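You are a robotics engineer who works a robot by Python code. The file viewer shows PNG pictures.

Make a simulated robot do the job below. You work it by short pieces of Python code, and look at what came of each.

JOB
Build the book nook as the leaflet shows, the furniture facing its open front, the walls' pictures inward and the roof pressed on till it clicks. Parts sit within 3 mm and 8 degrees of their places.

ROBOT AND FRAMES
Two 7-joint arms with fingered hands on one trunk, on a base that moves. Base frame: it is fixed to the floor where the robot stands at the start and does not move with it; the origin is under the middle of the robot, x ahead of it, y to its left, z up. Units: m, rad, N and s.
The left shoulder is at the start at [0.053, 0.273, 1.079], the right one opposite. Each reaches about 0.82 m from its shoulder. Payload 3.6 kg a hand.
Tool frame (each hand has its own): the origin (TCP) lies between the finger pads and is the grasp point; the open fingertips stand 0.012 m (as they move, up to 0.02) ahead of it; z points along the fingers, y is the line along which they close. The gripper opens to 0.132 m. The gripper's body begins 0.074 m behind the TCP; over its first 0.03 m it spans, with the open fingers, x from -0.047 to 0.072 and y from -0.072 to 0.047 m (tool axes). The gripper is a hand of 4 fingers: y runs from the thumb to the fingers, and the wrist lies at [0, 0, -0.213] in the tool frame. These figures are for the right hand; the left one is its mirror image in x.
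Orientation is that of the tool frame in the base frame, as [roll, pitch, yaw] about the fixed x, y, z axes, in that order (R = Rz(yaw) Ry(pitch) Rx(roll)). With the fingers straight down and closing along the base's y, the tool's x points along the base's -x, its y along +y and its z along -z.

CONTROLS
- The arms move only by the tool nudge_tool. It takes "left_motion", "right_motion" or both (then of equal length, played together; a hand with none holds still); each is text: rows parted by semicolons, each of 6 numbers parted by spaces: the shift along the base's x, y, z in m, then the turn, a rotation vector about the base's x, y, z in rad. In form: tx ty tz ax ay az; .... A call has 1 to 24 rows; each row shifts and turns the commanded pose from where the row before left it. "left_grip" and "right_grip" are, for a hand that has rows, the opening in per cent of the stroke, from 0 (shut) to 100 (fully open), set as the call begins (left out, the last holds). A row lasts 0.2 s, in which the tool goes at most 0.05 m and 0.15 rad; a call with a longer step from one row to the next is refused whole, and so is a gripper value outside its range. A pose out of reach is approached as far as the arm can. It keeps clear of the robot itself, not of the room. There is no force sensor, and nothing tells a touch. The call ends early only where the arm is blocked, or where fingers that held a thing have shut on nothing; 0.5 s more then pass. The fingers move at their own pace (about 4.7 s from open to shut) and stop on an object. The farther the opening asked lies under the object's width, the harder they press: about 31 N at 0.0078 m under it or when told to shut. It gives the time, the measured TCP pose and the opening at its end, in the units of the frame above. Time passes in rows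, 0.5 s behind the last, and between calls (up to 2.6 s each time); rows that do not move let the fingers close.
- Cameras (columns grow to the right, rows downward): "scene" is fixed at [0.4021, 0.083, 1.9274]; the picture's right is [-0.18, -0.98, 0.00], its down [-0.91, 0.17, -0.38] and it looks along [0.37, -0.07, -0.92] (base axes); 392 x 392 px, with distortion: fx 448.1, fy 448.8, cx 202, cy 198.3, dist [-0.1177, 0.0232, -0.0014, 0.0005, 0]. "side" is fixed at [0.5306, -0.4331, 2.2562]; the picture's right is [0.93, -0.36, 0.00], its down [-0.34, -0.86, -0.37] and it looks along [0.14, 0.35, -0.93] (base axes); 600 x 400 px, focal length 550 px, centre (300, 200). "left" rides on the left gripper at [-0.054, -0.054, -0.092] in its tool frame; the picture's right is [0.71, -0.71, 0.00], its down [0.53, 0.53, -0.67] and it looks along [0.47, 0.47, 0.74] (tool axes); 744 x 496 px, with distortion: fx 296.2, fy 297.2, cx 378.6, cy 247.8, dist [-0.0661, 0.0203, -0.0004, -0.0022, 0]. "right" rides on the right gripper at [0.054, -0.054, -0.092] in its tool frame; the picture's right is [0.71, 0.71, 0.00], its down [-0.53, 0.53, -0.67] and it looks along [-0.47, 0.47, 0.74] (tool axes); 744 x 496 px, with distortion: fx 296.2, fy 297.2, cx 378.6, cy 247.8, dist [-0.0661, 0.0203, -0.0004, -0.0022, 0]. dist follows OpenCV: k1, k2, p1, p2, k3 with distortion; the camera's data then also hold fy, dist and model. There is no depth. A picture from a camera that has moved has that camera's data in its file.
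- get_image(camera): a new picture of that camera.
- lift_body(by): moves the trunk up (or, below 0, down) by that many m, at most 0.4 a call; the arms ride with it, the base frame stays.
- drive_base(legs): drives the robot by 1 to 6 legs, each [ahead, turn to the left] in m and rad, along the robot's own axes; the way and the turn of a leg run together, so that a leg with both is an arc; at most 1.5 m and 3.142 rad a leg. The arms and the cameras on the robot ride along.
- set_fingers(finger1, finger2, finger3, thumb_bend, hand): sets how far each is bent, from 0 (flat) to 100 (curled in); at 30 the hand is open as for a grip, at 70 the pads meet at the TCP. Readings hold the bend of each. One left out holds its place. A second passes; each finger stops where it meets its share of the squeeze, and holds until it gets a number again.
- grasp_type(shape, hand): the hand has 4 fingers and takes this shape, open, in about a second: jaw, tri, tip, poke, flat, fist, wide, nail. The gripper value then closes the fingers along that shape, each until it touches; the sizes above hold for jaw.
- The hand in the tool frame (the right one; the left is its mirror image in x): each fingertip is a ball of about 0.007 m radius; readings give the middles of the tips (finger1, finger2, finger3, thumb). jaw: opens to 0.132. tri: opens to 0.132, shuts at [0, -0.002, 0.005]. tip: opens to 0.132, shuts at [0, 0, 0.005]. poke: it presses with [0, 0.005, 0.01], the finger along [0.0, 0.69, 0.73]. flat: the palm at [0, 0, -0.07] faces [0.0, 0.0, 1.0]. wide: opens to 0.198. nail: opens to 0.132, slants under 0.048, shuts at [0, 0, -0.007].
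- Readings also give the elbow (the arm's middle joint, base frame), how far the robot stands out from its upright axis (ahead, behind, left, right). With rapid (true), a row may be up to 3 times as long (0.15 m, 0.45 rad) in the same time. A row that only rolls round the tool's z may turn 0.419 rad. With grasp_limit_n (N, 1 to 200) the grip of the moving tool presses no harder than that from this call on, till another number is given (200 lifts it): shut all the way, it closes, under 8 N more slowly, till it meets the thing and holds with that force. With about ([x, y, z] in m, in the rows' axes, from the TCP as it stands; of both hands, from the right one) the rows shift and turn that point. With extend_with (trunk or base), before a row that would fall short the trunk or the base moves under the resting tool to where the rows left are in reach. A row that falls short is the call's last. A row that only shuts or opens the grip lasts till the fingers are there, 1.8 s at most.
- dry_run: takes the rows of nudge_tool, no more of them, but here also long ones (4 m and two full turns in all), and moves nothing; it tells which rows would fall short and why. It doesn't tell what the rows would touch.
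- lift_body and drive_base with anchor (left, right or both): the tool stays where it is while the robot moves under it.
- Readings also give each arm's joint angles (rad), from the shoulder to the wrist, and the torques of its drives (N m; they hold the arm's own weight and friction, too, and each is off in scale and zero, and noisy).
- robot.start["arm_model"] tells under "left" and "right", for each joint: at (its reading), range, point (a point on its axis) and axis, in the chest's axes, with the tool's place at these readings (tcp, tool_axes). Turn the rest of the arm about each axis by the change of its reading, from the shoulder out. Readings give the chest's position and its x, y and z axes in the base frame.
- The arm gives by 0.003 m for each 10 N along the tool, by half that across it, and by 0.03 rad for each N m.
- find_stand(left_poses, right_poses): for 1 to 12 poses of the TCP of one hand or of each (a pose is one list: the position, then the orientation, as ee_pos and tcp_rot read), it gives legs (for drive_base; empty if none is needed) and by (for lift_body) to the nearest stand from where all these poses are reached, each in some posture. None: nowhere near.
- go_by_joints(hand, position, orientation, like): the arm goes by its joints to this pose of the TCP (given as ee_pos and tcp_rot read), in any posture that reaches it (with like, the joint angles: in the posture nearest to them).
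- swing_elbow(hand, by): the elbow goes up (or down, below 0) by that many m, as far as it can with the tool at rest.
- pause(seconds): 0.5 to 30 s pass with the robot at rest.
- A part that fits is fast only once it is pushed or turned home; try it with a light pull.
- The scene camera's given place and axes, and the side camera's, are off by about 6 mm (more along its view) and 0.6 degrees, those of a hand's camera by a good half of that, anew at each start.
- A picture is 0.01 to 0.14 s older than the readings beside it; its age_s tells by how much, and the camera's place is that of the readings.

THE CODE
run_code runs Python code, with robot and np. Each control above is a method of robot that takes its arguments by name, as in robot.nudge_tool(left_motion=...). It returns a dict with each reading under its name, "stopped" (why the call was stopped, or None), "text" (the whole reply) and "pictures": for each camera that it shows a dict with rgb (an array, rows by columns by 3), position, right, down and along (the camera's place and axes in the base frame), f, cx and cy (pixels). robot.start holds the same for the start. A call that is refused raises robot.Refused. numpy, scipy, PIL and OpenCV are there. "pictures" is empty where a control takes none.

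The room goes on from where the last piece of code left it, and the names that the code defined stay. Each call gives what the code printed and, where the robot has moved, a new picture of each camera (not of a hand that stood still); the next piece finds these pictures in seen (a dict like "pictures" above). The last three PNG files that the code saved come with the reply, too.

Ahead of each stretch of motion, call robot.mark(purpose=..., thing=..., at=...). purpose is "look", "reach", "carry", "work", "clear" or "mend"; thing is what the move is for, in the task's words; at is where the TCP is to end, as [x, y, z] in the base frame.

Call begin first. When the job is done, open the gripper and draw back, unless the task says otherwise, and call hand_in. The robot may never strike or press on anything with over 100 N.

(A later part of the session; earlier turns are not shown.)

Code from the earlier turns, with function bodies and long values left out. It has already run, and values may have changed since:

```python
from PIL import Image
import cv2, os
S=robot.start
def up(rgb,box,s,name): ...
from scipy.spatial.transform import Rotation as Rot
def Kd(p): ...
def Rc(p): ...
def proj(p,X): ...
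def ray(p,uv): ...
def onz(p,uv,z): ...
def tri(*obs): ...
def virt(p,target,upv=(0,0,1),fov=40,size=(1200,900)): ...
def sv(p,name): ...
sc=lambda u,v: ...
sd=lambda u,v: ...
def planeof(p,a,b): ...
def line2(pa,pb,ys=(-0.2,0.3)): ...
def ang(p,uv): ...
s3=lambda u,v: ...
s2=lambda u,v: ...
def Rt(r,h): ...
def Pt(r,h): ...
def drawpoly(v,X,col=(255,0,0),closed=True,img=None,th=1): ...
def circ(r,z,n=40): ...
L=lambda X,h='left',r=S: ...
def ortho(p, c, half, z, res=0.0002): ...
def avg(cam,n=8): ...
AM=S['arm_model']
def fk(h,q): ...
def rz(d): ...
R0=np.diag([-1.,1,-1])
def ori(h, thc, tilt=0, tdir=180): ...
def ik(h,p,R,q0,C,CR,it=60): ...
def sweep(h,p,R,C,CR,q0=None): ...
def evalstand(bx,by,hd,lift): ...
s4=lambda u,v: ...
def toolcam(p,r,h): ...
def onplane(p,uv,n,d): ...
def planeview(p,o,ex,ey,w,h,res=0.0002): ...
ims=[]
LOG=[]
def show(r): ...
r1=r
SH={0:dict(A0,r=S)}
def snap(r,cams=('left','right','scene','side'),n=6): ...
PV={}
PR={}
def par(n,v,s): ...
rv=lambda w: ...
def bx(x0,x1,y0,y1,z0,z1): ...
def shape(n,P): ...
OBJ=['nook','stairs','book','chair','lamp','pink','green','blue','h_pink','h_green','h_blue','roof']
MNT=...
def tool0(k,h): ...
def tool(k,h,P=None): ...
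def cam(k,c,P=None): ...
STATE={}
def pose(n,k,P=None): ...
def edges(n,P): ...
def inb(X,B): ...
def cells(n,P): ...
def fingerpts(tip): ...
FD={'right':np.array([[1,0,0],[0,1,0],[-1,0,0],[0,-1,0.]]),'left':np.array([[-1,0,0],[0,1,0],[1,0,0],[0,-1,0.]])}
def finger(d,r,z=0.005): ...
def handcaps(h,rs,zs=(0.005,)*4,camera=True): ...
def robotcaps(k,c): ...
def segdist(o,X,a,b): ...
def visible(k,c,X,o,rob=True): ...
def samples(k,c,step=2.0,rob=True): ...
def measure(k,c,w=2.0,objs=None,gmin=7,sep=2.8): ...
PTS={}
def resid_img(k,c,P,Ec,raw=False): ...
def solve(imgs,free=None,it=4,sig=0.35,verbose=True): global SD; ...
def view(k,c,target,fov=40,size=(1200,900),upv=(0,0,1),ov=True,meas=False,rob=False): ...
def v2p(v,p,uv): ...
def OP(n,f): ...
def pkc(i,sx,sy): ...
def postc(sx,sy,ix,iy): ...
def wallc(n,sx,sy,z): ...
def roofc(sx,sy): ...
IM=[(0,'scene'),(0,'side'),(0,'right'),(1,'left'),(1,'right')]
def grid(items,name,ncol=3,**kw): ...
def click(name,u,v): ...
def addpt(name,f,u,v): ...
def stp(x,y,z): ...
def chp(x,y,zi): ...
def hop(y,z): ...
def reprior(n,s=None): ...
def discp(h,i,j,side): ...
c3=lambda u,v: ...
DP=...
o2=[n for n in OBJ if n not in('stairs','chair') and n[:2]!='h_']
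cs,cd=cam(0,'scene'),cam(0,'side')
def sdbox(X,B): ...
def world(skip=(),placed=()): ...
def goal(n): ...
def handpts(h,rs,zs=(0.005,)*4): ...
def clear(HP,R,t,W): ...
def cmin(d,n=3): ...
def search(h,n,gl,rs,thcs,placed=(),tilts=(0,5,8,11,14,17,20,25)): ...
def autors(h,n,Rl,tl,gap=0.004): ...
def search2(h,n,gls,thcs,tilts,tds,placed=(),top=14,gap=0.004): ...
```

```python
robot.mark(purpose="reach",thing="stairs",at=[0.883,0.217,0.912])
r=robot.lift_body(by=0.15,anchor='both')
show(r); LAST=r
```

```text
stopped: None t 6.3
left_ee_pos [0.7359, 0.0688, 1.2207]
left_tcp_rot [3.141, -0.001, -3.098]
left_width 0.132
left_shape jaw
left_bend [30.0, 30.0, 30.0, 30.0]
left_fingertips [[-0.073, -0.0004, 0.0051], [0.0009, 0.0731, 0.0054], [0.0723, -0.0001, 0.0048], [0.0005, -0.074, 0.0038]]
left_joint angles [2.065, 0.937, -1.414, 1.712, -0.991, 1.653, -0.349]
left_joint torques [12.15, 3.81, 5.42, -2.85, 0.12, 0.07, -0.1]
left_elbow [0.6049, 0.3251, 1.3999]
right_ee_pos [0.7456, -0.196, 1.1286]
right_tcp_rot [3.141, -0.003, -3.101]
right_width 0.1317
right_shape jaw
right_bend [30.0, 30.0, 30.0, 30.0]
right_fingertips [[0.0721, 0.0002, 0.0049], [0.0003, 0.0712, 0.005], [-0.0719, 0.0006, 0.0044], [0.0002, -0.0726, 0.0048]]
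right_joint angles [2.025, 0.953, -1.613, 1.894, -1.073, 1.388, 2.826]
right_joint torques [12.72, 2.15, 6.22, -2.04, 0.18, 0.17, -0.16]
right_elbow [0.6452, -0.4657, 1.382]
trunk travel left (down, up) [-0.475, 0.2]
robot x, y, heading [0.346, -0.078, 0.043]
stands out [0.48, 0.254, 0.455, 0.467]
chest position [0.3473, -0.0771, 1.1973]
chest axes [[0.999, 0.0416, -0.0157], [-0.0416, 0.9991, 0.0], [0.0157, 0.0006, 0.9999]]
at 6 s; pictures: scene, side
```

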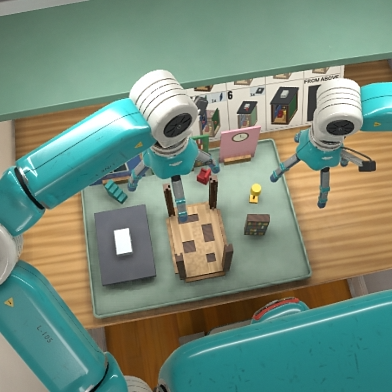

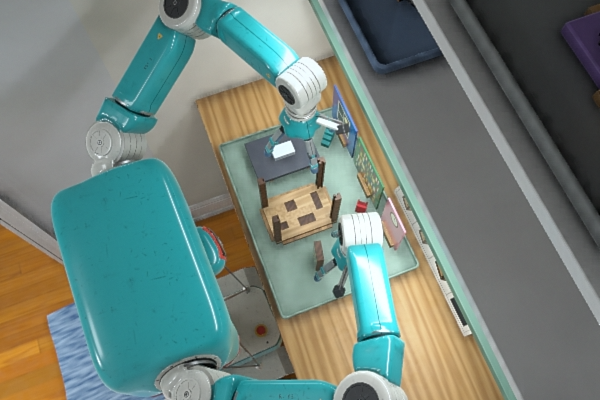

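```python
def chest(r): return np.array(r['chest position']),np.array(r['chest axes']).T
Ca,CRa=chest(r1); Cb,CRb=chest(LAST)
for h in MNT:
    q=np.array(r1[h+'_joint angles']); x,Rx,_,_=fk(h,q); p=Ca+CRa@x; R=CRa@Rx
    for s in np.linspace(0,1,30): q=ik(h,p,R,q,Ca+(Cb-Ca)*s,rv(cv2.Rodrigues(CRb@CRa.T)[0].ravel()*s)@CRa)
    print(q,LAST[h+'_joint angles'],Cb+CRb@fk(h,q)[2][3],LAST[h+'_elbow'])
lg=lambda R:Rot.from_matrix(R).as_rotvec()
def simarm(h,poses,r=None,q=None):
    r=LAST if r is None else r; C,CR=chest(r); q=np.array(r[h+'_joint angles']) if q is None else q; out=[]
    for R,t in poses:
        q2=ik(h,t,R,q,C,CR)
        if q2 is None: print('no ik at',t); break
        q=q2; out.append(np.r_[q,C+CR@fk(h,q)[2][3]])
    return np.array(out)
def lin(a,b,n): return [(rv(lg(b[0]@a[0].T)*s)@a[0],a[1]+(b[1]-a[1])*s) for s in np.linspace(0,1,n+1)[1:]]
cur=(Rt(LAST,'left'),Pt(LAST,'left')); Rg=ori('left',-90,14,165)
ps=lin(cur,(Rg,np.array([0.85,0.217,0.96])),20)+lin((Rg,np.array([0.85,0.217,0.96])),(Rg,np.array([0.883,0.217,0.912])),4)
print(simarm('left',ps)[1::2].round(3))
cl=cam(1,'left'); print('wall',onz(cl,c3(587,713),0.87),onz(cl,c3(0,338),0.87))
```

```text
[ 2.0668  0.9382 -1.4127  1.7152 -0.9884  1.6527 -0.3448] [2.065, 0.937, -1.414, 1.712, -0.991, 1.653, -0.349] [0.6038 0.3244 1.3968] [0.6049, 0.3251, 1.3999]
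[ 2.0278  0.9563 -1.6122  1.9003 -1.0722  1.3874  2.8285] [2.025, 0.953, -1.613, 1.894, -1.073, 1.388, 2.826] [ 0.6417 -0.4649  1.3824] [0.6452, -0.4657, 1.382]
[[ 2.005  0.968 -1.427  1.763 -1.065  1.603 -0.441  0.607  0.337  1.382]
 [ 1.947  0.999 -1.44   1.804 -1.138  1.556 -0.538  0.608  0.35   1.367]
 [ 1.889  1.028 -1.456  1.836 -1.212  1.505 -0.638  0.608  0.363  1.353]
 [ 1.83   1.055 -1.474  1.858 -1.286  1.452 -0.741  0.607  0.374  1.339]
 [ 1.771  1.078 -1.493  1.87  -1.358  1.396 -0.847  0.606  0.384  1.324]
 [ 1.712  1.098 -1.513  1.87  -1.426  1.335 -0.957  0.605  0.393  1.31 ]
 [ 1.653  1.114 -1.533  1.859 -1.49   1.271 -1.07   0.603  0.402  1.296]
 [ 1.594  1.124 -1.552  1.837 -1.546  1.202 -1.187  0.601  0.409  1.282]
 [ 1.536  1.13  -1.569  1.801 -1.593  1.131 -1.309  0.599  0.414  1.268]
 [ 1.478  1.129 -1.584  1.753 -1.628  1.056 -1.439  0.598  0.418  1.253]
 [ 1.441  1.068 -1.595  1.658 -1.639  1.02  -1.475  0.609  0.408  1.238]
 [ 1.404  1.003 -1.602  1.553 -1.642  0.987 -1.52   0.62   0.397  1.222]]
wall [0.5731 0.4645 0.87  ] [0.96   0.4675 0.87  ]
at 6 s; pictures: none, as the robot has not moved
```

```python
def swingq(h,q,by,r=None):
    C,CR=chest(LAST if r is None else r); x,Rx,P,A=fk(h,q); p=C+CR@x; R=CR@Rx; z0=(CR@P[3])[2]; q=np.array(q)
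    for k in range(300):
        x,Rx,P,A=fk(h,q); z=(CR@P[3])[2]
        if (z-z0-by)*np.sign(by)>=0: break
        n=np.linalg.svd(np.vstack([np.cross(A,x-P).T,A.T]))[2][-1]
        if ((CR@fk(h,q+1e-3*n)[2][3])[2]-z)*by<0: n=-n
        q=ik(h,p,R,q+0.02*n,C,CR)
    return q
def armclear(h,o,r=None):
    C,CR=chest(LAST if r is None else r); P=C+fk(h,o[:7])[2]@CR.T
    X=np.linspace(P[3],P[5],30); B=world()['shelf'][2]
    return sdbox(X,B).min()-0.038
def seqsim(h,seq,q=None,cur=None):
    q=np.array(LAST[h+'_joint angles']) if q is None else q; cur=(Rt(LAST,h),Pt(LAST,h)) if cur is None else cur; rg=np.array(AM[h]['range'])
    for n,*w in seq:
        if n=='swing': q=swingq(h,q,w[0]); continue
        nx=(ori(h,*w[1:]),np.array(w[0])); o=simarm(h,lin(cur,nx,12),q=q); cur=nx; q=o[-1,:7]
        print('  %-12s'%n,o[-1].round(2),'maxy %.3f'%abs(o[:,8]).max(),'lim %.2f'%np.minimum(o[:,:7]-rg[:,0],rg[:,1]-o[:,:7]).min(),'shelf %.3f'%armclear(h,o[-1]))
seq=[('hover',(0.85,0.217,0.97),-90,14,165),('stairs',(0.883,0.217,0.912),-90,14,165),('up',(0.82,0.17,1.09),-90,14,165),('over',(0.74,0.01,1.09),-135,14,120),('put',(0.74,0.01,0.925),-135,14,120),('over',(0.74,0.01,1.09),-135,14,120),('wait',(0.80,0.19,1.09),-135,14,120),
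('g pick',(0.918,0.045,1.01),-90,0,0),('g out',(0.8,-0.1,1.02),-135,0,0),('g over',(0.722,-0.016,1.16),-180,0,0),('g in',(0.722,-0.016,1.0),-180,0,0),('b pick',(0.918,0.209,1.01),-90,0,0),('b out',(0.8,0.18,1.03),-45,0,0),('b over',(0.722,0.086,1.16),0,0,0),('b in',(0.722,0.086,1.0),0,0,0),('roof',(0.7426,0.209,0.912),-45,0,0),('roof put',(0.722,0.035,1.07),-45,0,0)]
for d in (0.0,0.05,0.08,0.11):
    print(d); seqsim('left',[('swing',d)]+seq)
```

```text
0.0
  hover        [ 1.49  1.14 -1.57  1.76 -1.61  1.08 -1.44  0.6   0.42  1.26] maxy 0.419 lim 0.39 shelf 0.081
  stairs       [ 1.4   1.   -1.6   1.55 -1.64  0.99 -1.52  0.62  0.4   1.22] maxy 0.418 lim 0.77 shelf 0.119
  up           [ 1.71  1.17 -1.47  1.87 -1.44  1.3  -1.34  0.59  0.41  1.31] maxy 0.410 lim 0.64 shelf 0.052
  over         [ 1.76  0.88 -1.37  1.99 -1.37  1.25 -1.71  0.64  0.33  1.31] maxy 0.405 lim 0.52 shelf 0.108
  put          [ 1.5   0.75 -1.58  1.98 -1.77  1.04 -1.6   0.66  0.32  1.22] maxy 0.334 lim 0.49 shelf 0.162
  over         [ 1.76  0.88 -1.37  1.99 -1.37  1.25 -1.71  0.64  0.33  1.32] maxy 0.334 lim 0.49 shelf 0.108
  wait         [ 1.59  1.27 -1.36  1.85 -1.27  1.31 -2.28  0.57  0.44  1.3 ] maxy 0.436 lim 0.52 shelf 0.048
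  g pick       [ 1.67  0.44 -1.54  0.91 -1.32  1.45 -1.62  0.69  0.22  1.25] maxy 0.424 lim 0.56 shelf 0.012
  g out        [ 1.76  0.29 -1.47  1.25 -1.35  1.43 -1.89  0.68  0.16  1.27] maxy 0.216 lim 0.56 shelf 0.038
  g over       [ 1.88  0.67 -1.24  1.72 -1.18  1.65 -2.49  0.66  0.26  1.34] maxy 0.264 lim 0.36 shelf 0.114
  g in         [ 1.64  0.6  -1.43  1.85 -1.48  1.41 -2.41  0.68  0.27  1.26] maxy 0.269 lim 0.38 shelf 0.115
  b pick       [ 1.56  0.8  -1.49  1.09 -1.37  1.46 -1.81  0.66  0.33  1.25] maxy 0.342 lim 0.55 shelf 0.013
  b out        [ 1.63  1.07 -1.53  1.77 -1.36  1.39 -0.62  0.61  0.39  1.29] maxy 0.394 lim 0.56 shelf 0.033
  b over       [ 1.97  1.01 -1.46  1.91 -1.07  1.52  0.45  0.6   0.35  1.37] maxy 0.393 lim 0.49 shelf 0.114
  b in         [ 1.73  0.92 -1.63  2.04 -1.41  1.24  0.58  0.64  0.35  1.3 ] maxy 0.353 lim 0.48 shelf 0.115
  roof         [ 1.5   1.14 -1.75  1.98 -1.59  1.1  -0.5   0.6   0.42  1.26] maxy 0.421 lim 0.47 shelf 0.156
  roof put     [ 1.86  0.82 -1.52  1.93 -1.25  1.36 -0.17  0.65  0.31  1.33] maxy 0.415 lim 0.48 shelf 0.100
0.05
  hover        [ 1.75  1.1  -1.94  1.75 -1.46  0.86 -1.45  0.6   0.4   1.31] maxy 0.396 lim 0.59 shelf 0.081
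  stairs       [ 1.62  0.97 -1.94  1.55 -1.46  0.79 -1.53  0.63  0.37  1.27] maxy 0.394 lim 0.62 shelf 0.108
  up           [ 1.99  1.15 -1.85  1.87 -1.3   1.09 -1.38  0.58  0.39  1.37] maxy 0.388 lim 0.62 shelf 0.052
  over         [ 1.99  0.89 -1.66  1.99 -1.23  1.03 -1.78  0.62  0.32  1.37] maxy 0.385 lim 0.52 shelf 0.108
  put          [ 1.75  0.71 -1.88  1.97 -1.66  0.77 -1.55  0.67  0.29  1.29] maxy 0.318 lim 0.50 shelf 0.145
  over         [ 2.    0.89 -1.67  1.99 -1.22  1.03 -1.78  0.62  0.32  1.37] maxy 0.318 lim 0.50 shelf 0.108
  wait         [ 1.85  1.28 -1.7   1.85 -1.15  1.15 -2.34  0.56  0.42  1.34] maxy 0.424 lim 0.52 shelf 0.048
  g pick       [ 1.79  0.42 -1.81  0.91 -1.05  1.33 -1.67  0.68  0.2   1.28] maxy 0.410 lim 0.68 shelf 0.004
  g out        [ 1.91  0.29 -1.69  1.25 -1.12  1.27 -1.95  0.67  0.15  1.31] maxy 0.203 lim 0.69 shelf 0.038
  g over       [ 2.05  0.71 -1.47  1.73 -1.04  1.48 -2.57  0.64  0.26  1.38] maxy 0.260 lim 0.43 shelf 0.114
  g in         [ 1.83  0.6  -1.65  1.85 -1.33  1.2  -2.44  0.67  0.25  1.31] maxy 0.261 lim 0.44 shelf 0.115
  b pick       [ 1.71  0.79 -1.8   1.09 -1.13  1.31 -1.86  0.66  0.32  1.28] maxy 0.326 lim 0.62 shelf 0.004
  b out        [ 1.93  1.04 -1.95  1.76 -1.16  1.15 -0.7   0.61  0.37  1.35] maxy 0.366 lim 0.62 shelf 0.033
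  b over       [ 2.32  0.97 -1.92  1.91 -0.86  1.26  0.28  0.57  0.32  1.44] maxy 0.364 lim 0.61 shelf 0.114
  b in         [ 2.09  0.82 -2.08  2.03 -1.17  0.89  0.47  0.62  0.3   1.39] maxy 0.319 lim 0.48 shelf 0.115
  roof         [ 1.83  1.04 -2.19  1.97 -1.42  0.81 -0.52  0.61  0.38  1.32] maxy 0.379 lim 0.38 shelf 0.146
  roof put     [ 2.15  0.78 -1.89  1.93 -1.03  1.09 -0.31  0.62  0.28  1.4 ] maxy 0.372 lim 0.40 shelf 0.100
0.08
  hover        [ 1.91  1.03 -2.18  1.75 -1.33  0.72 -1.49  0.61  0.37  1.34] maxy 0.372 lim 0.38 shelf 0.080
  stairs       [ 1.75  0.91 -2.16  1.55 -1.31  0.65 -1.56  0.64  0.35  1.29] maxy 0.370 lim 0.38 shelf 0.100
  up           [ 2.17  1.09 -2.1   1.87 -1.18  0.94 -1.44  0.57  0.37  1.4 ] maxy 0.366 lim 0.40 shelf 0.052
  over         [ 2.14  0.86 -1.85  1.99 -1.11  0.9  -1.84  0.61  0.3   1.4 ] maxy 0.363 lim 0.49 shelf 0.108
  put          [ 1.92  0.64 -2.08  1.97 -1.56  0.58 -1.54  0.66  0.26  1.33] maxy 0.300 lim 0.48 shelf 0.140
  over         [ 2.15  0.86 -1.85  1.99 -1.11  0.89 -1.85  0.61  0.3   1.41] maxy 0.301 lim 0.50 shelf 0.108
  wait         [ 2.    1.25 -1.91  1.85 -1.06  1.05 -2.4   0.56  0.41  1.37] maxy 0.412 lim 0.52 shelf 0.048
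  g pick       [ 1.86  0.4  -1.98  0.91 -0.89  1.26 -1.72  0.68  0.19  1.29] maxy 0.397 lim 0.59 shelf 0.000
  g out        [ 2.    0.27 -1.83  1.25 -0.98  1.18 -2.    0.66  0.14  1.33] maxy 0.192 lim 0.59 shelf 0.038
  g over       [ 2.16  0.71 -1.61  1.73 -0.95  1.39 -2.63  0.62  0.25  1.41] maxy 0.253 lim 0.37 shelf 0.114
  g in         [ 1.95  0.58 -1.79  1.85 -1.23  1.08 -2.48  0.66  0.24  1.34] maxy 0.253 lim 0.38 shelf 0.115
  b pick       [ 1.8   0.76 -1.99  1.09 -0.97  1.23 -1.91  0.66  0.31  1.3 ] maxy 0.311 lim 0.57 shelf -0.001
  b out        [ 2.1   0.96 -2.21  1.76 -0.99  0.99 -0.8   0.6   0.34  1.39] maxy 0.337 lim 0.36 shelf 0.033
  b over       [ 2.54  0.87 -2.22  1.9  -0.66  1.11  0.1   0.54  0.28  1.48] maxy 0.333 lim 0.34 shelf 0.114
  b in         [ 2.31  0.66 -2.36  2.02 -0.88  0.65  0.26  0.61  0.24  1.43] maxy 0.280 lim 0.21 shelf 0.115
  roof         [ 2.    0.9  -2.44  1.96 -1.24  0.61 -0.6   0.62  0.34  1.36] maxy 0.336 lim 0.12 shelf 0.138
  roof put     [ 2.32  0.71 -2.09  1.93 -0.86  0.93 -0.44  0.6   0.25  1.44] maxy 0.329 lim 0.14 shelf 0.100
0.11
  hover        [ 2.07  0.91 -2.45  1.74 -1.08  0.53 -1.61  0.61  0.33  1.37] maxy 0.332 lim 0.10 shelf 0.076
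  stairs       [ 1.88  0.81 -2.4   1.54 -1.06  0.5  -1.68  0.65  0.32  1.32] maxy 0.331 lim 0.12 shelf 0.091
  up           [ 2.36  0.97 -2.38  1.86 -0.96  0.77 -1.57  0.56  0.33  1.44] maxy 0.327 lim 0.15 shelf 0.052
  over         [ 2.3   0.81 -2.05  1.98 -0.94  0.76 -1.96  0.59  0.28  1.44] maxy 0.325 lim 0.21 shelf 0.108
  put          [ 2.13  0.47 -2.34  1.96 -1.31  0.29 -1.64  0.65  0.2   1.38] maxy 0.272 lim 0.22 shelf 0.141
  over         [ 2.3   0.81 -2.05  1.98 -0.94  0.76 -1.96  0.59  0.28  1.44] maxy 0.276 lim 0.25 shelf 0.108
  wait         [ 2.15  1.2  -2.13  1.84 -0.95  0.95 -2.47  0.55  0.39  1.39] maxy 0.394 lim 0.44 shelf 0.048
  g pick       [ 1.93  0.36 -2.16  0.9  -0.7   1.2  -1.79  0.68  0.18  1.31] maxy 0.379 lim 0.41 shelf -0.003
  g out        [ 2.09  0.23 -1.98  1.25 -0.8   1.1  -2.08  0.65  0.12  1.35] maxy 0.176 lim 0.42 shelf 0.038
  g over       [ 2.27  0.7  -1.76  1.72 -0.84  1.29 -2.71  0.6   0.24  1.43] maxy 0.241 lim 0.29 shelf 0.114
  g in         [ 2.08  0.54 -1.94  1.84 -1.1   0.94 -2.55  0.65  0.21  1.37] maxy 0.240 lim 0.30 shelf 0.115
  b pick       [ 1.89  0.71 -2.2   1.09 -0.79  1.15 -1.99  0.66  0.29  1.32] maxy 0.290 lim 0.36 shelf -0.005
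  b out        [ 2.26  0.82 -2.47  1.75 -0.73  0.84 -0.97  0.6   0.29  1.42] maxy 0.300 lim 0.10 shelf 0.033
  b over       [ 2.72  0.69 -2.51  1.89 -0.35  0.97 -0.18  0.51  0.22  1.51] maxy 0.288 lim 0.06 shelf 0.114
  b in         [ 2.45  0.48 -2.57  2.01 -0.44  0.5  -0.1   0.59  0.18  1.45] maxy 0.220 lim -0.00 shelf 0.115
  roof         [ 2.12  0.73 -2.66  1.95 -0.92  0.41 -0.81  0.63  0.28  1.38] maxy 0.282 lim -0.10 shelf 0.131
  roof put     [ 2.47  0.59 -2.3   1.92 -0.6   0.8  -0.64  0.58  0.2   1.47] maxy 0.274 lim -0.08 shelf 0.100
at 6 s; pictures: none, as the robot has not moved
```

```python
CMD={}
for h in MNT:
    R,t=tool(1,h); CMD[h]=(Rot.from_matrix(np.array([R,Rt(LAST,h)])).mean().as_matrix(),(2*t+Pt(LAST,h))/3)
def path(h,wps,v=0.028,w=0.12,blend=0.03,n=None,start=None):
    P=[CMD[h] if start is None else start]+[(R,np.array(t,float)) for R,t in wps]
    d=[max(np.linalg.norm(b[1]-a[1])/v,np.linalg.norm(lg(b[0]@a[0].T))/w,1e-6) for a,b in zip(P,P[1:])]; T=np.r_[0,np.cumsum(d)]
    def at(s):
        s=min(max(s,0),T[-1]); i=min(np.searchsorted(T,s,'right')-1,len(d)-1); f=(s-T[i])/d[i]; a,b=P[i],P[i+1]
        return rv(lg(b[0]@a[0].T)*f)@a[0],a[1]+(b[1]-a[1])*f
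    if n is None: n=int(np.ceil(T[-1]+1.5))
    sp=np.minimum(1,np.minimum(np.arange(n)+1,n-np.arange(n))/2.6); ss=np.cumsum(sp)/sp.sum()*T[-1]; out=[]
    for s in ss:
        b=max(min(blend/v,s,T[-1]-s),0); Q=[at(s+x) for x in np.linspace(-b,b,9)]
        out.append((Rot.from_matrix(np.array([q[0] for q in Q])).mean().as_matrix(),np.mean([q[1] for q in Q],0)))
    return out
def rows(h,ps):
    o=[];a=CMD[h]
    for b in ps: o.append(' '.join('%.5f'%x for x in np.r_[b[1]-a[1],lg(b[0]@a[0].T)])); a=b
    return '; '.join(o)
def objpts(n,step=0.004):
    X=[]
    for b in cells(n,PV):
        g=np.stack(np.meshgrid(*[np.linspace(b[0,i],b[1,i],int((b[1,i]-b[0,i])/step)+2) for i in range(3)],indexing='ij'),-1).reshape(-1,3)
        X.append(g[(np.isclose(g,b[0])|np.isclose(g,b[1])).any(1)])
    return np.concatenate(X)
def inhand(n):
    st=STATE[n]; v=PV[st[1]]; return rv(v[3:])@st[2],v[:3].copy()
def tips(h,r=None):
    T=np.array((LAST if r is None else r)[h+'_fingertips']); return (T*FD[h]).sum(1),T[:,2]
def check(h,ps,grip=None,held=None,skip=(),every=1,other=None):
    W=world(skip+((held,) if held else ())); rs,zs=tips(h); o=simarm(h,ps); oh='left' if h=='right' else 'right'
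    OH=handpts(oh,*tips(oh)); oo=simarm(oh,other) if other else None
    if held: Rl,tl=inhand(held); X=objpts(held)@Rl.T+tl; OPt=(X,np.zeros(len(X)))
    for i,(R,t) in enumerate(ps):
        if grip is not None: rs=rs+np.clip(0.007+0.066*grip/100-rs,-0.0027,0.0027)
        if i%every and i<len(ps)-1: continue
        HP=handpts(h,rs,zs); d=clear(HP,R,t,W)
        Ro,to=other[i] if other else CMD[oh]; eo=oo[i,7:] if other else np.array(LAST[oh+'_elbow'])
        Y=np.r_[OH[0]@Ro.T+to,np.linspace(to-0.213*Ro[:,2],eo,15)]; Yq=np.r_[OH[1],np.full(15,0.05)]
        Z=np.r_[HP[0]@R.T+t,np.linspace(t-0.213*R[:,2],o[i,7:],15)]; Zq=np.r_[HP[1],np.full(15,0.05)]
        if held: Z=np.r_[Z,(OPt[0]@R.T+t)[::5]]; Zq=np.r_[Zq,OPt[1][::5]]
        d['arm']=(np.linalg.norm(Z[::3,None]-Y[None,::3],axis=2)-Zq[::3,None]-Yq[None,::3]).min(); d['fore']=armclear(h,o[i])
        print(i,t.round(3),'el',o[i,7:].round(3),cmin(d),cmin(clear(OPt,R,t,W),2) if held else '')
    print('q',o[-1,:7].round(2),'q7 range',o[:,6].min().round(2),o[:,6].max().round(2),'q6 max',o[:,5].max().round(2),'q3 min',o[:,2].min().round(2))
def brief(r):
    print('t',r['time'],'stopped:',r['stopped'],'chest z',r['chest position'][2])
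    for h in MNT:
        print(h,'pos',r[h+'_ee_pos'],'err mm',((Pt(r,h)-CMD[h][1])*1000).round(1),'rot',lg(Rt(r,h)@CMD[h][0].T).round(3),'w',r[h+'_width'],'bend',r[h+'_bend'],'tips r',tips(h,r)[0],'z',tips(h,r)[1],'el',r[h+'_elbow'])
    ex=[k for k in r if k not in S]
    if ex: print({k:r[k] for k in ex})
def go(left=None,right=None,**kw):
    global LAST
    n=len(left or right); parts=int(np.ceil(n/24)); m=int(np.ceil(n/parts))
    for i in range(0,n,m):
        a={}
        for h,ps in(('left',left),('right',right)):
            if ps: a[h+'_motion']=rows(h,ps[i:i+m])
        r=robot.nudge_tool(**a,**kw)
        for h,ps in(('left',left),('right',right)):
            if ps: CMD[h]=ps[i:i+m][-1]
        LAST=r; LOG.append((dict(CMD),{k:v for k,v in r.items() if k!='pictures'}))
        if r['stopped']: print(r['text']); break
    brief(r); return r
def snap(cams=('left','right','scene','side'),n=6):
    k=max(SH)+1; SH[k]={'r':LAST,'state':dict(STATE),'cmd':dict(CMD)}
    for c in cams: SH[k][c],_=avg(c,n if c in MNT else 2)
    print('shot',k); return k
LAST=robot.swing_elbow(hand='left',by=0.075); brief(LAST); print(LAST['left_joint angles'])
ps=path('left',[(ori('left',-90,14,165),(0.852,0.217,0.965))],v=0.022)
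check('left',ps,grip=28)
print(robot.dry_run(left_motion=rows('left',ps))['text'])
```

```text
t 7.5 stopped: None chest z 1.1974
left pos [0.7354, 0.0687, 1.2222] err mm [-0.2 -0.3 -0.1] rot [ 0.    -0.001  0.001] w 0.132 bend [30.0, 30.0, 30.0, 30.0] tips r [0.073  0.0731 0.0723 0.074 ] z [0.0051 0.0054 0.0048 0.0038] el [0.5532, 0.2903, 1.4683]
right pos [0.7452, -0.196, 1.1291] err mm [-0.  -0.6  0.5] rot [ 0.     0.001 -0.001] w 0.1317 bend [30.0, 30.0, 30.0, 30.0] tips r [0.0721 0.0712 0.0719 0.0726] z [0.0049 0.005  0.0044 0.0048] el [0.6452, -0.4657, 1.382]
[2.442, 0.899, -1.951, 1.709, -0.712, 1.384, -0.581]
0 [0.739 0.073 1.215] el [0.554 0.294 1.465] [('shelf', 45.8), ('fore', 113.0), ('arm', 128.7)] 
1 [0.745 0.081 1.202] el [0.558 0.3   1.459] [('shelf', 43.2), ('fore', 120.4), ('arm', 133.9)] 
2 [0.753 0.091 1.184] el [0.562 0.308 1.452] [('shelf', 40.6), ('fore', 105.6), ('nook', 129.3)] 
3 [0.761 0.102 1.166] el [0.567 0.315 1.444] [('shelf', 39.2), ('fore', 91.7), ('nook', 112.8)] 
4 [0.769 0.112 1.148] el [0.571 0.323 1.435] [('shelf', 43.2), ('fore', 79.1), ('nook', 96.9)] 
5 [0.778 0.122 1.13 ] el [0.575 0.33  1.427] [('shelf', 51.9), ('fore', 68.4), ('nook', 78.4)] 
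6 [0.786 0.133 1.112] el [0.579 0.336 1.417] [('shelf', 48.1), ('nook', 58.4), ('fore', 60.0)] 
7 [0.794 0.143 1.094] el [0.583 0.343 1.408] [('nook', 39.0), ('shelf', 42.6), ('fore', 54.6)] 
8 [0.802 0.153 1.076] el [0.587 0.349 1.398] [('nook', 23.0), ('shelf', 38.1), ('fore', 50.0)] 
9 [0.81  0.164 1.058] el [0.591 0.354 1.388] [('nook', 21.0), ('shelf', 34.3), ('fore', 46.2)] 
10 [0.818 0.174 1.04 ] el [0.595 0.36  1.377] [('nook', 25.5), ('shelf', 34.4), ('fore', 46.4)] 
11 [0.826 0.184 1.022] el [0.598 0.365 1.366] [('nook', 37.8), ('shelf', 38.7), ('blue', 42.4)] 
12 [0.834 0.195 1.004] el [0.602 0.369 1.355] [('blue', 36.2), ('shelf', 46.7), ('nook', 50.0)] 
13 [0.843 0.205 0.986] el [0.605 0.374 1.342] [('blue', 32.1), ('nook', 42.9), ('stairs', 53.3)] 
14 [0.849 0.213 0.972] el [0.608 0.377 1.333] [('blue', 29.2), ('nook', 39.1), ('stairs', 39.4)] 
15 [0.852 0.217 0.965] el [0.609 0.378 1.328] [('blue', 28.2), ('stairs', 32.5), ('nook', 39.2)] 
q [ 1.85  1.05 -2.11  1.74 -1.38  0.75 -1.48] q7 range -1.48 -0.6 q6 max 1.37 q3 min -2.11
every row is in reach
left fingertips at the last pose, as now bent (base frame): [[0.902, 0.165, 0.977], [0.902, 0.268, 0.97], [0.802, 0.268, 0.946], [0.801, 0.165, 0.952]]
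at 8 s; pictures: scene, side
```

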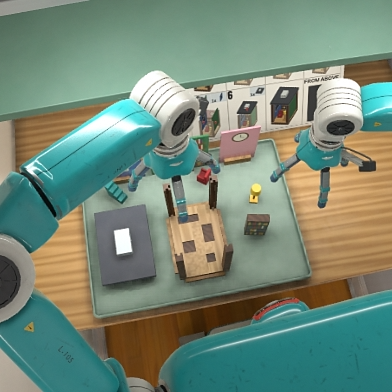

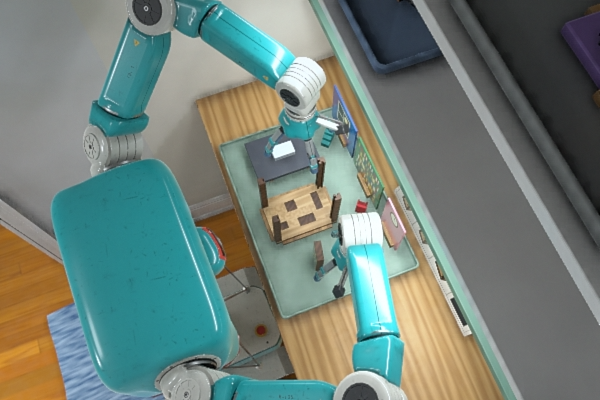

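```python
go(left=ps,left_grip=28)
k=snap()
print(LAST['stands out'])
```

```text
t 11.7 stopped: None chest z 1.1988
left pos [0.8507, 0.2159, 0.9664] err mm [-1.3 -1.1  1.4] rot [-0.    -0.001 -0.003] w 0.0369 bend [59.0, 59.0, 59.0, 59.0] tips r [0.0249 0.0244 0.0256 0.025 ] z [0.0055 0.0052 0.0048 0.0063] el [0.6063, 0.3775, 1.3283]
right pos [0.7433, -0.1955, 1.1289] err mm [-1.9 -0.1  0.3] rot [ 0.     0.001 -0.001] w 0.1317 bend [30.0, 30.0, 30.0, 30.0] tips r [0.0721 0.0712 0.0719 0.0726] z [0.0049 0.005  0.0044 0.0048] el [0.6421, -0.4615, 1.3836]
{"left joints allow a turn about the tool's z of": [1.571, -4.712]}
shot 2
[0.561, 0.254, 0.524, 0.466]
at 12 s; pictures: scene, left, side
```

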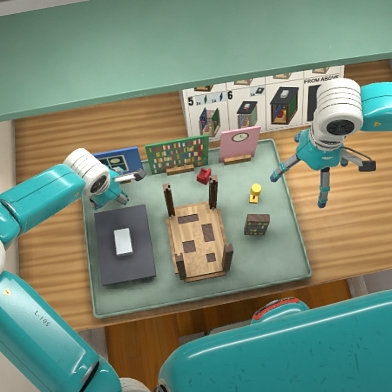

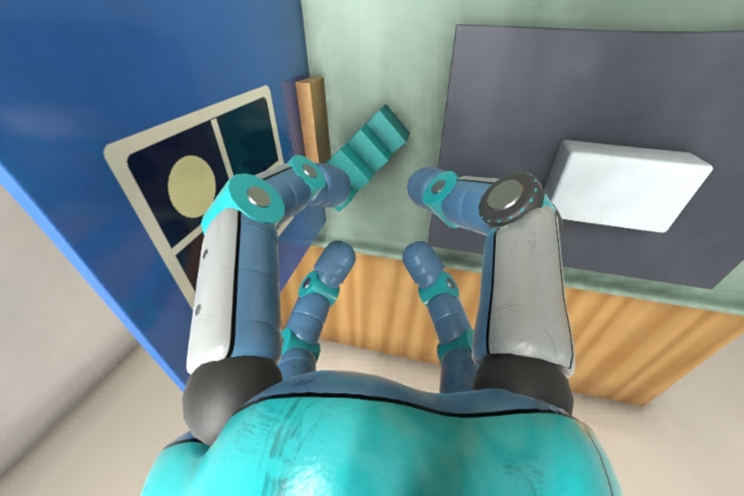

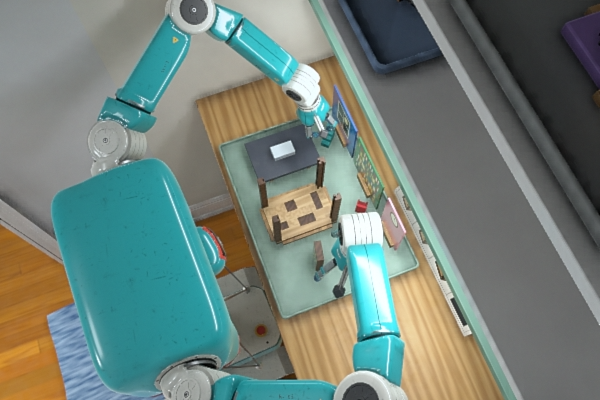

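```python
def tool0(k,h):
    s=SH[k]
    if 't0'+h not in s:
        Rs=[Rt(s['r'],h)]; ts=[Pt(s['r'],h)]
        if h in s:
            R=Rc(s[h]).T@MNT[h][1].T; Rs.append(R); ts.append(s[h]['position']-R@MNT[h][0])
        s['t0'+h]=(Rot.from_matrix(np.array(Rs)).mean().as_matrix(),np.mean(ts,0))
    return s['t0'+h]
def cmpread(k):
    for h in MNT:
        s=SH[k]; R=Rc(s[h]).T@MNT[h][1].T; tc=s[h]['position']-R@MNT[h][0]; c=s.get('cmd',{}).get(h,(None,None))[1]
        print(k,h,'cam',tc,'read',Pt(s['r'],h),'cmd',c)
for kk in (0,1,2): cmpread(kk)
print(LAST['pictures']['left']['position'],seen['left']['position'],SH[2]['left']['position'])
def raw(k,c,name,box=(0,0,744,496),s=2,rob=True,caps=False):
    im=np.array(Image.fromarray(SH[k][c]['rgb']).crop(box).resize(((box[2]-box[0])*s,(box[3]-box[1])*s),Image.BICUBIC))
    f=lambda q:(int(((q[0]-box[0]+.5)*s-.5)*16),int(((q[1]-box[1]+.5)*s-.5)*16))
    for q in samples(k,c,step=7/s,rob=rob)[:,6:8]: cv2.circle(im,f(q),16,(255,0,255),-1,cv2.LINE_AA,4)
    if caps:
        p=cam(k,c); R,t=tool(k,c)
        for d,r_,z in zip(FD[c],*tips(c,SH[k]['r'])):
            for X in finger(d,r_,z):
                X=t+R@X; cv2.circle(im,f(proj(p,X)[0]),int(16*s*0.007*p['f']/((X-p['position'])@p['along'])),(255,255,0),1,cv2.LINE_AA,4)
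    sv(im,name+'.png')
raw(2,'left','a',caps=True)
p=cam(2,'left'); R,t=tool(2,'left'); ims=[]
for o,ex in (((0,-0.007,-0.1),(-1,0,0)),((-0.007,0,-0.1),(0,-1,0))):
    img=planeview(p,t+R@np.array(o),R@np.array(ex),R[:,2],0.07,0.12,0.000125)
    for j in range(0,560,80): cv2.line(img,(j,0),(j,960),(255,255,255),1)
    for j in range(0,960,80): cv2.line(img,(0,j),(1100,j),(255,0,0) if j==800 else (255,255,255),1)
    ims.append(img)
sv(np.hstack(ims),'b.png')
```

```text
0 left cam [0.3992 0.13   1.2212] read [0.3984 0.1294 1.2219] cmd None
0 right cam [ 0.3983 -0.1352  1.1295] read [ 0.3962 -0.134   1.1291] cmd None
1 left cam [0.7372 0.0706 1.2216] read [0.7352 0.069  1.2228] cmd None
1 right cam [ 0.746  -0.1961  1.129 ] read [ 0.7444 -0.1958  1.129 ] cmd None
2 left cam [0.8511 0.2164 0.9652] read [0.8507 0.2159 0.9664] cmd [0.852 0.217 0.965]
2 right cam [ 0.746  -0.1963  1.1292] read [ 0.7433 -0.1955  1.1289] cmd [ 0.7452 -0.1954  1.1286]
Traceback (most recent call last):
  File "code23", line 15, in <module>
    print(LAST['pictures']['left']['position'],seen['left']['position'],SH[2]['left']['position'])
          ~~~~~~~~~~~~~~~~^^^^^^^^
KeyError: 'left'
at 12 s; pictures: none, as the robot has not moved
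```

```python
print(seen['left']['position'],SH[2]['left']['position'])
def raw(k,c,name,box=(0,0,744,496),s=2,rob=True,caps=False,ov=True):
    im=np.array(Image.fromarray(SH[k][c]['rgb']).crop(box).resize(((box[2]-box[0])*s,(box[3]-box[1])*s),Image.BICUBIC))
    f=lambda q:(int(((q[0]-box[0]+.5)*s-.5)*16),int(((q[1]-box[1]+.5)*s-.5)*16))
    if ov:
        for q in samples(k,c,step=7/s,rob=rob)[:,6:8]: cv2.circle(im,f(q),16,(255,0,255),-1,cv2.LINE_AA,4)
    if caps:
        p=cam(k,c); R,t=tool(k,c)
        for d,r_,z in zip(FD[c],*tips(c,SH[k]['r'])):
            for X in finger(d,r_,z):
                X=t+R@X; cv2.circle(im,f(proj(p,X)[0]),int(16*s*0.007*p['f']/((X-p['position'])@p['along'])),(255,255,0),1,cv2.LINE_AA,4)
    sv(im,name+'.png')
raw(2,'left','a',caps=True)
p=cam(2,'left'); R,t=tool(2,'left'); ims=[]
for o,ex in (((0,-0.007,-0.1),(-1,0,0)),((-0.007,0,-0.1),(0,-1,0))):
    img=planeview(p,t+R@np.array(o),R@np.array(ex),R[:,2],0.07,0.12,0.000125)
    for j in range(0,560,80): cv2.line(img,(j,0),(j,960),(255,255,255),1)
    for j in range(0,960,80): cv2.line(img,(0,j),(1100,j),(255,0,0) if j==800 else (255,255,255),1)
    ims.append(img)
sv(np.hstack(ims),'b.png')
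```

```text
[0.8286 0.1455 1.0593] [0.8286 0.1455 1.0593]
at 12 s; pictures: a.png, b.png
```

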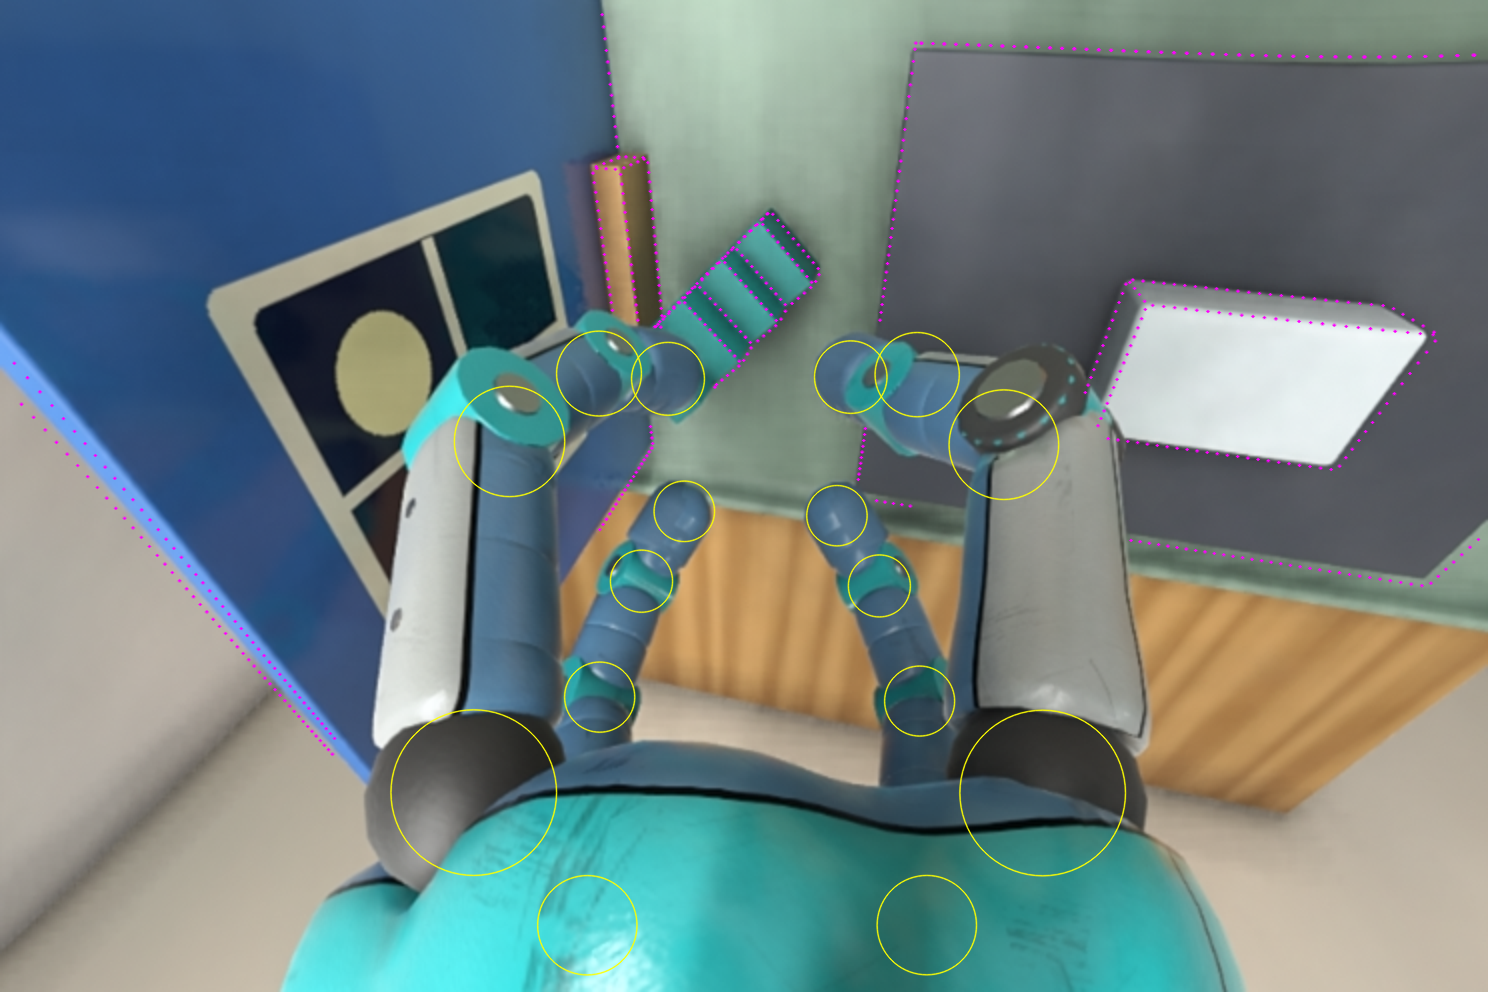

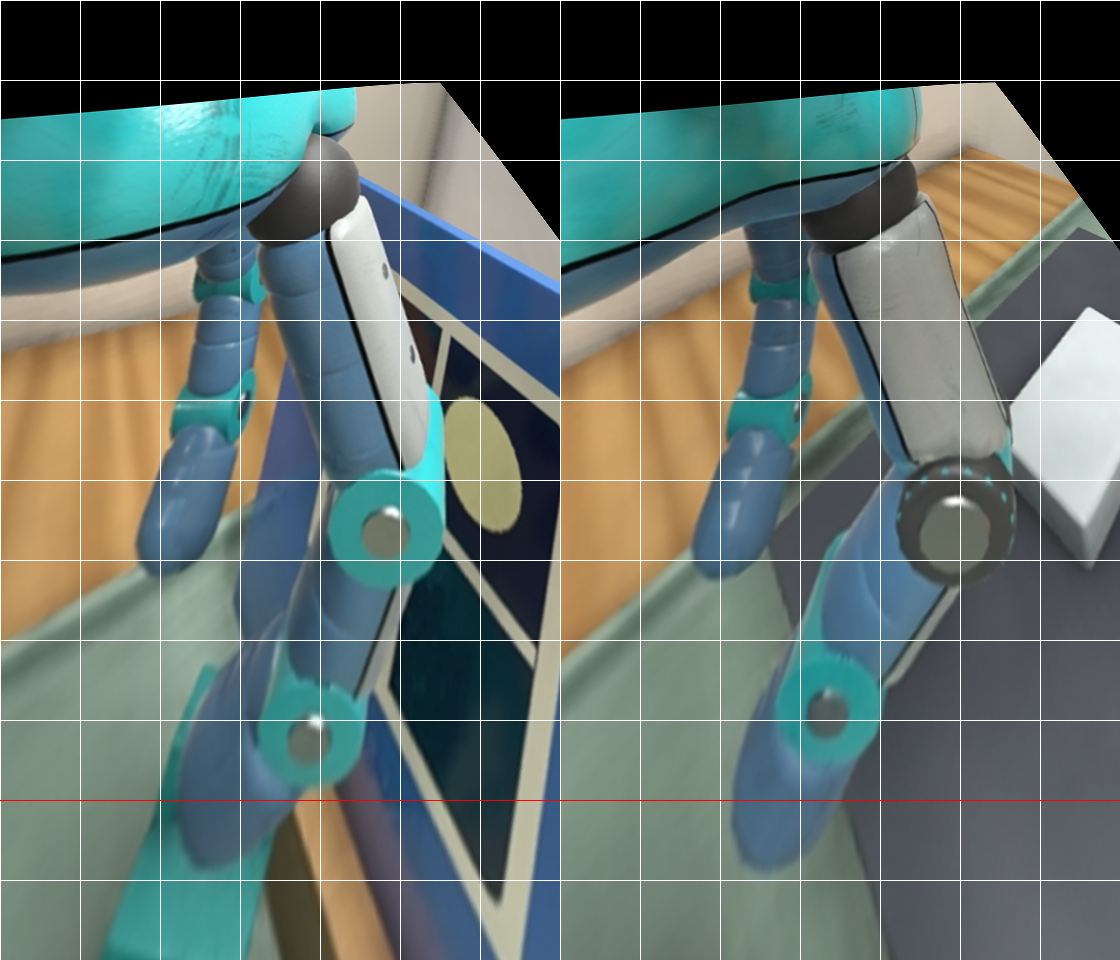

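```python
def finger(d,r,z=0.005):
    b=np.array([0.035,-0.075]); t=np.array([r,z]); u=(t-b); Ln=np.linalg.norm(u); u/=Ln; nrm=np.array([u[1],-u[0]])
    bul=np.sqrt(max(0.0896**2-Ln**2,0))*0.465; th=d[1]<-0.5
    pts=[b,b+u*Ln*0.485+nrm*bul,b+u*Ln*(0.8 if th else 0.825)+nrm*bul*(0.4 if th else 0.65),t]
    return [d*p[0]+np.array([0,0,p[1]]) for p in pts]
def handcaps(h,rs,zs=(0.005,)*4,camera=True):
    C=[]
    for d,r,z in zip(FD[h],rs,zs):
        f=finger(d,r,z); C+=[(f[0],f[1],0.008),(f[1],f[2],0.0078),(f[2],f[3],0.0072)]
        C.append((d*0.031+[0,0,-0.083],d*0.029+[0,0,-0.105],0.0145))
    for t in np.radians(np.arange(0,360,30)):
        d=np.array([np.cos(t),np.sin(t),0]); C.append((d*0.027+[0,0,-0.082],d*0.025+[0,0,-0.2],0.012))
    if camera:
        d=MNT[h][0]*[1,1,0]; d=d/np.linalg.norm(d)
        C+=[(d*0.03+[0,0,-0.125],d*0.085+[0,0,-0.102],0.008),(d*0.085+[0,0,-0.101],d*0.0851+[0,0,-0.101],0.015)]
    return C
def track(k,c,ws=(5,3,1.5),free=(),objs=None):
    for w in ws: measure(k,c,w,objs,sep=max(2.4,w*1.2)); solve([(k,c)],free=list(free),it=2,verbose=False)
def refit(ws=(2,1.2),pr=True):
    for w in ws:
        for k,c in IM: measure(k,c,w if k>1 else min(w,1.2),sep=2.4)
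        solve(IM,it=2,verbose=(w==ws[-1]))
    if pr:
        for n in SD: print(n,PV[n],'sd',SD[n].max().round(4))
track(2,'left'); track(2,'right',(2,1.2)); IM+=[(2,'left'),(2,'right')]
refit((3,2,1.2))
raw(2,'left','a',caps=True)
search2('left','stairs',[np.array(g) for g in ([0.0055,0,0.031],[0.004,0,0.033],[0.003,0,0.026],[0.0,0,0.022],[-0.003,0,0.022],[-0.006,0,0.022])],[-90],(8,10,12,14),range(160,230,10),top=24,gap=0.003)
```

```text
{(0, 'scene'): (769, 0.15), (0, 'side'): (515, 0.12), (0, 'right'): (614, 0.2), (1, 'left'): (1290, 0.13), (1, 'right'): (1029, 0.15), (2, 'left'): (1145, 0.18), (2, 'right'): (1060, 0.16)}
zm [0.8692] sd 0.0014
nook [ 0.7225  0.0353 -0.0009] sd 0.0007
nookd [0.0858 0.059  0.0149 0.0004 0.1597 0.0158 0.0057 0.0042 0.0079] sd 0.0003
pk [ 0.0562  0.0141  0.0093  0.0253  0.0123 -0.0269  0.0222  0.0123 -0.0138  0.0241  0.0141  0.0142 -0.0496 -0.022   0.0101  0.0101] sd 0.0001
stairs [0.879  0.214  0.7834] sd 0.0027
stairsd [0.0224 0.012  0.0518] sd 0.0005
book [ 0.7207 -0.1044 -0.2197] sd 0.0031
bookd [0.0088 0.0247 0.0987] sd 0.0004
chair [ 0.8838 -0.0102  4.0568] sd 0.0174
chaird [0.0136 0.0134 0.0435 0.0149 0.022  0.0065 0.004 ] sd 0.003
lamp [ 0.8034 -0.1218 -0.2801] sd 0.0326
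lampd [0.0093 0.0083 0.0494 0.073  0.0114] sd 0.0009
pink [ 0.9225 -0.1043 -0.0042 -0.0297] sd 0.0039
green [ 0.9225  0.0457 -0.0048 -0.0267] sd 0.002
blue [ 0.9225  0.2103 -0.0027 -0.0278] sd 0.0013
walld [0.0025 0.0466 0.0735 0.1574] sd 0.0003
holdd [0.9223 0.003  0.0119 0.0349 0.0205] sd 0.0006
roof [0.7428 0.2103 0.0001] sd 0.001
roofd [0.0904 0.0636 0.0255 0.0001 0.0299 0.0176 0.0187] sd 0.0002
m_left [-0.0001  0.001  -0.0014 -0.0058 -0.001  -0.0035] sd 0.0011
m_right [-0.0012  0.0017  0.0052  0.002   0.004  -0.0011] sd 0.0011
m_scene [ 0.0022 -0.0001  0.0134 -0.0008 -0.0028  0.0067] sd 0.0018
m_side [ 0.0012 -0.0001  0.0007 -0.0063  0.0073 -0.007 ] sd 0.0025
disc [ 0.069  -0.0121  0.0065  0.0588 -0.0389  0.007 ] sd 0.0012
e0right [ 0.0004  0.0003 -0.0005 -0.0038  0.0011  0.0005] sd 0.001
e1left [-0.0005 -0.0009  0.0009 -0.0002 -0.0008 -0.0012] sd 0.0011
e1right [-0.0004  0.0003 -0.0002  0.0006 -0.0003  0.0004] sd 0.0009
e2left [-0.0002  0.0003  0.0003  0.0001 -0.0001 -0.    ] sd 0.0011
e2right [ 0.0007  0.0001 -0.0005  0.0001  0.0004  0.0001] sd 0.0009
[-0.006  0.     0.022] -90 12 210 [0.024 0.04  0.024 0.028] [('blue', 3.6), ('h_blue', 5.3)] [('nook', 3.4), ('table', 23.6)]
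[0.    0.    0.022] -90 14 210 [0.024 0.034 0.024 0.034] [('blue', 3.2), ('h_blue', 5.3)] [('nook', 4.5), ('table', 21.3)]
[-0.006  0.     0.022] -90 10 200 [0.024 0.04  0.024 0.026] [('blue', 3.1), ('h_blue', 3.9)] [('nook', 5.4), ('table', 25.2)]
[-0.003  0.     0.022] -90 12 200 [0.024 0.038 0.024 0.03 ] [('blue', 2.8), ('h_blue', 4.2)] [('nook', 4.0), ('table', 23.6)]
[-0.003  0.     0.022] -90 14 220 [0.024 0.038 0.024 0.032] [('blue', 2.8), ('roof', 4.7)] [('nook', 4.9), ('table', 21.5)]
[-0.003  0.     0.022] -90 10 190 [0.024 0.036 0.024 0.03 ] [('blue', 2.6), ('h_blue', 3.6)] [('nook', 3.3), ('table', 25.0)]
[-0.006  0.     0.022] -90 14 220 [0.024 0.04  0.024 0.028] [('blue', 3.8), ('roof', 5.0)] [('nook', 2.4), ('table', 22.5)]
[0.003 0.    0.026] -90 14 200 [0.024 0.032 0.024 0.036] [('blue', 2.4), ('h_blue', 7.4)] [('nook', 3.0), ('table', 25.4)]
[0.    0.    0.022] -90 12 200 [0.024 0.034 0.024 0.034] [('blue', 2.4), ('h_blue', 4.1)] [('nook', 4.4), ('table', 22.8)]
[0.004 0.    0.033] -90 14 200 [0.024 0.03  0.024 0.026] [('blue', 2.2), ('h_blue', 11.9)] [('nook', 3.2), ('table', 34.5)]
[-0.006  0.     0.022] -90 8 180 [0.024 0.04  0.024 0.024] [('blue', 2.1), ('h_blue', 2.2)] [('nook', 3.7), ('table', 26.9)]
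[0.0055 0.     0.031 ] -90 14 200 [0.024 0.028 0.024 0.028] [('blue', 1.8), ('h_blue', 9.7)] [('nook', 3.5), ('table', 32.1)]
[0.003 0.    0.026] -90 12 190 [0.024 0.03  0.024 0.034] [('blue', 1.8), ('h_blue', 6.5)] [('nook', 2.5), ('table', 27.5)]
[0.    0.    0.022] -90 10 180 [0.024 0.034 0.024 0.032] [('blue', 1.2), ('h_blue', 2.4)] [('nook', 2.8), ('table', 25.3)]
[-0.003  0.     0.022] -90 8 180 [0.024 0.036 0.024 0.028] [('blue', 1.1), ('h_blue', 2.6)] [('nook', 4.9), ('table', 26.5)]
[0.004 0.    0.033] -90 12 180 [0.024 0.03  0.024 0.026] [('blue', 1.0), ('h_blue', 11.5)] [('nook', 1.5), ('table', 36.4)]
[0.0055 0.     0.031 ] -90 12 180 [0.024 0.028 0.024 0.028] [('blue', 0.7), ('h_blue', 9.6)] [('nook', 2.6), ('table', 34.1)]
[0.003 0.    0.026] -90 10 180 [0.024 0.03  0.024 0.03 ] [('blue', 0.3), ('h_blue', 5.3)] [('nook', 4.5), ('table', 29.6)]
[0.    0.    0.022] -90 8 180 [0.024 0.034 0.024 0.032] [('blue', -0.4), ('h_blue', 1.8)] [('nook', 6.4), ('table', 26.1)]
[0.004 0.    0.033] -90 10 180 [0.024 0.03  0.024 0.026] [('blue', -0.6), ('h_blue', 10.7)] [('nook', 5.2), ('table', 37.1)]
[0.0055 0.     0.031 ] -90 10 180 [0.024 0.028 0.024 0.028] [('blue', -0.9), ('h_blue', 8.9)] [('nook', 6.2), ('table', 34.8)]
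[0.003 0.    0.026] -90 8 180 [0.024 0.03  0.024 0.026] [('blue', -1.3), ('h_blue', 4.7)] [('nook', 8.2), ('table', 30.7)]
[0.004 0.    0.033] -90 8 180 [0.024 0.03  0.024 0.026] [('blue', -2.2), ('h_blue', 10.0)] [('nook', 8.8), ('table', 37.7)]
[0.0055 0.     0.031 ] -90 8 180 [0.024 0.028 0.024 0.028] [('blue', -2.4), ('h_blue', 8.3)] [('nook', 9.8), ('table', 35.5)]
at 12 s; pictures: a.png
```

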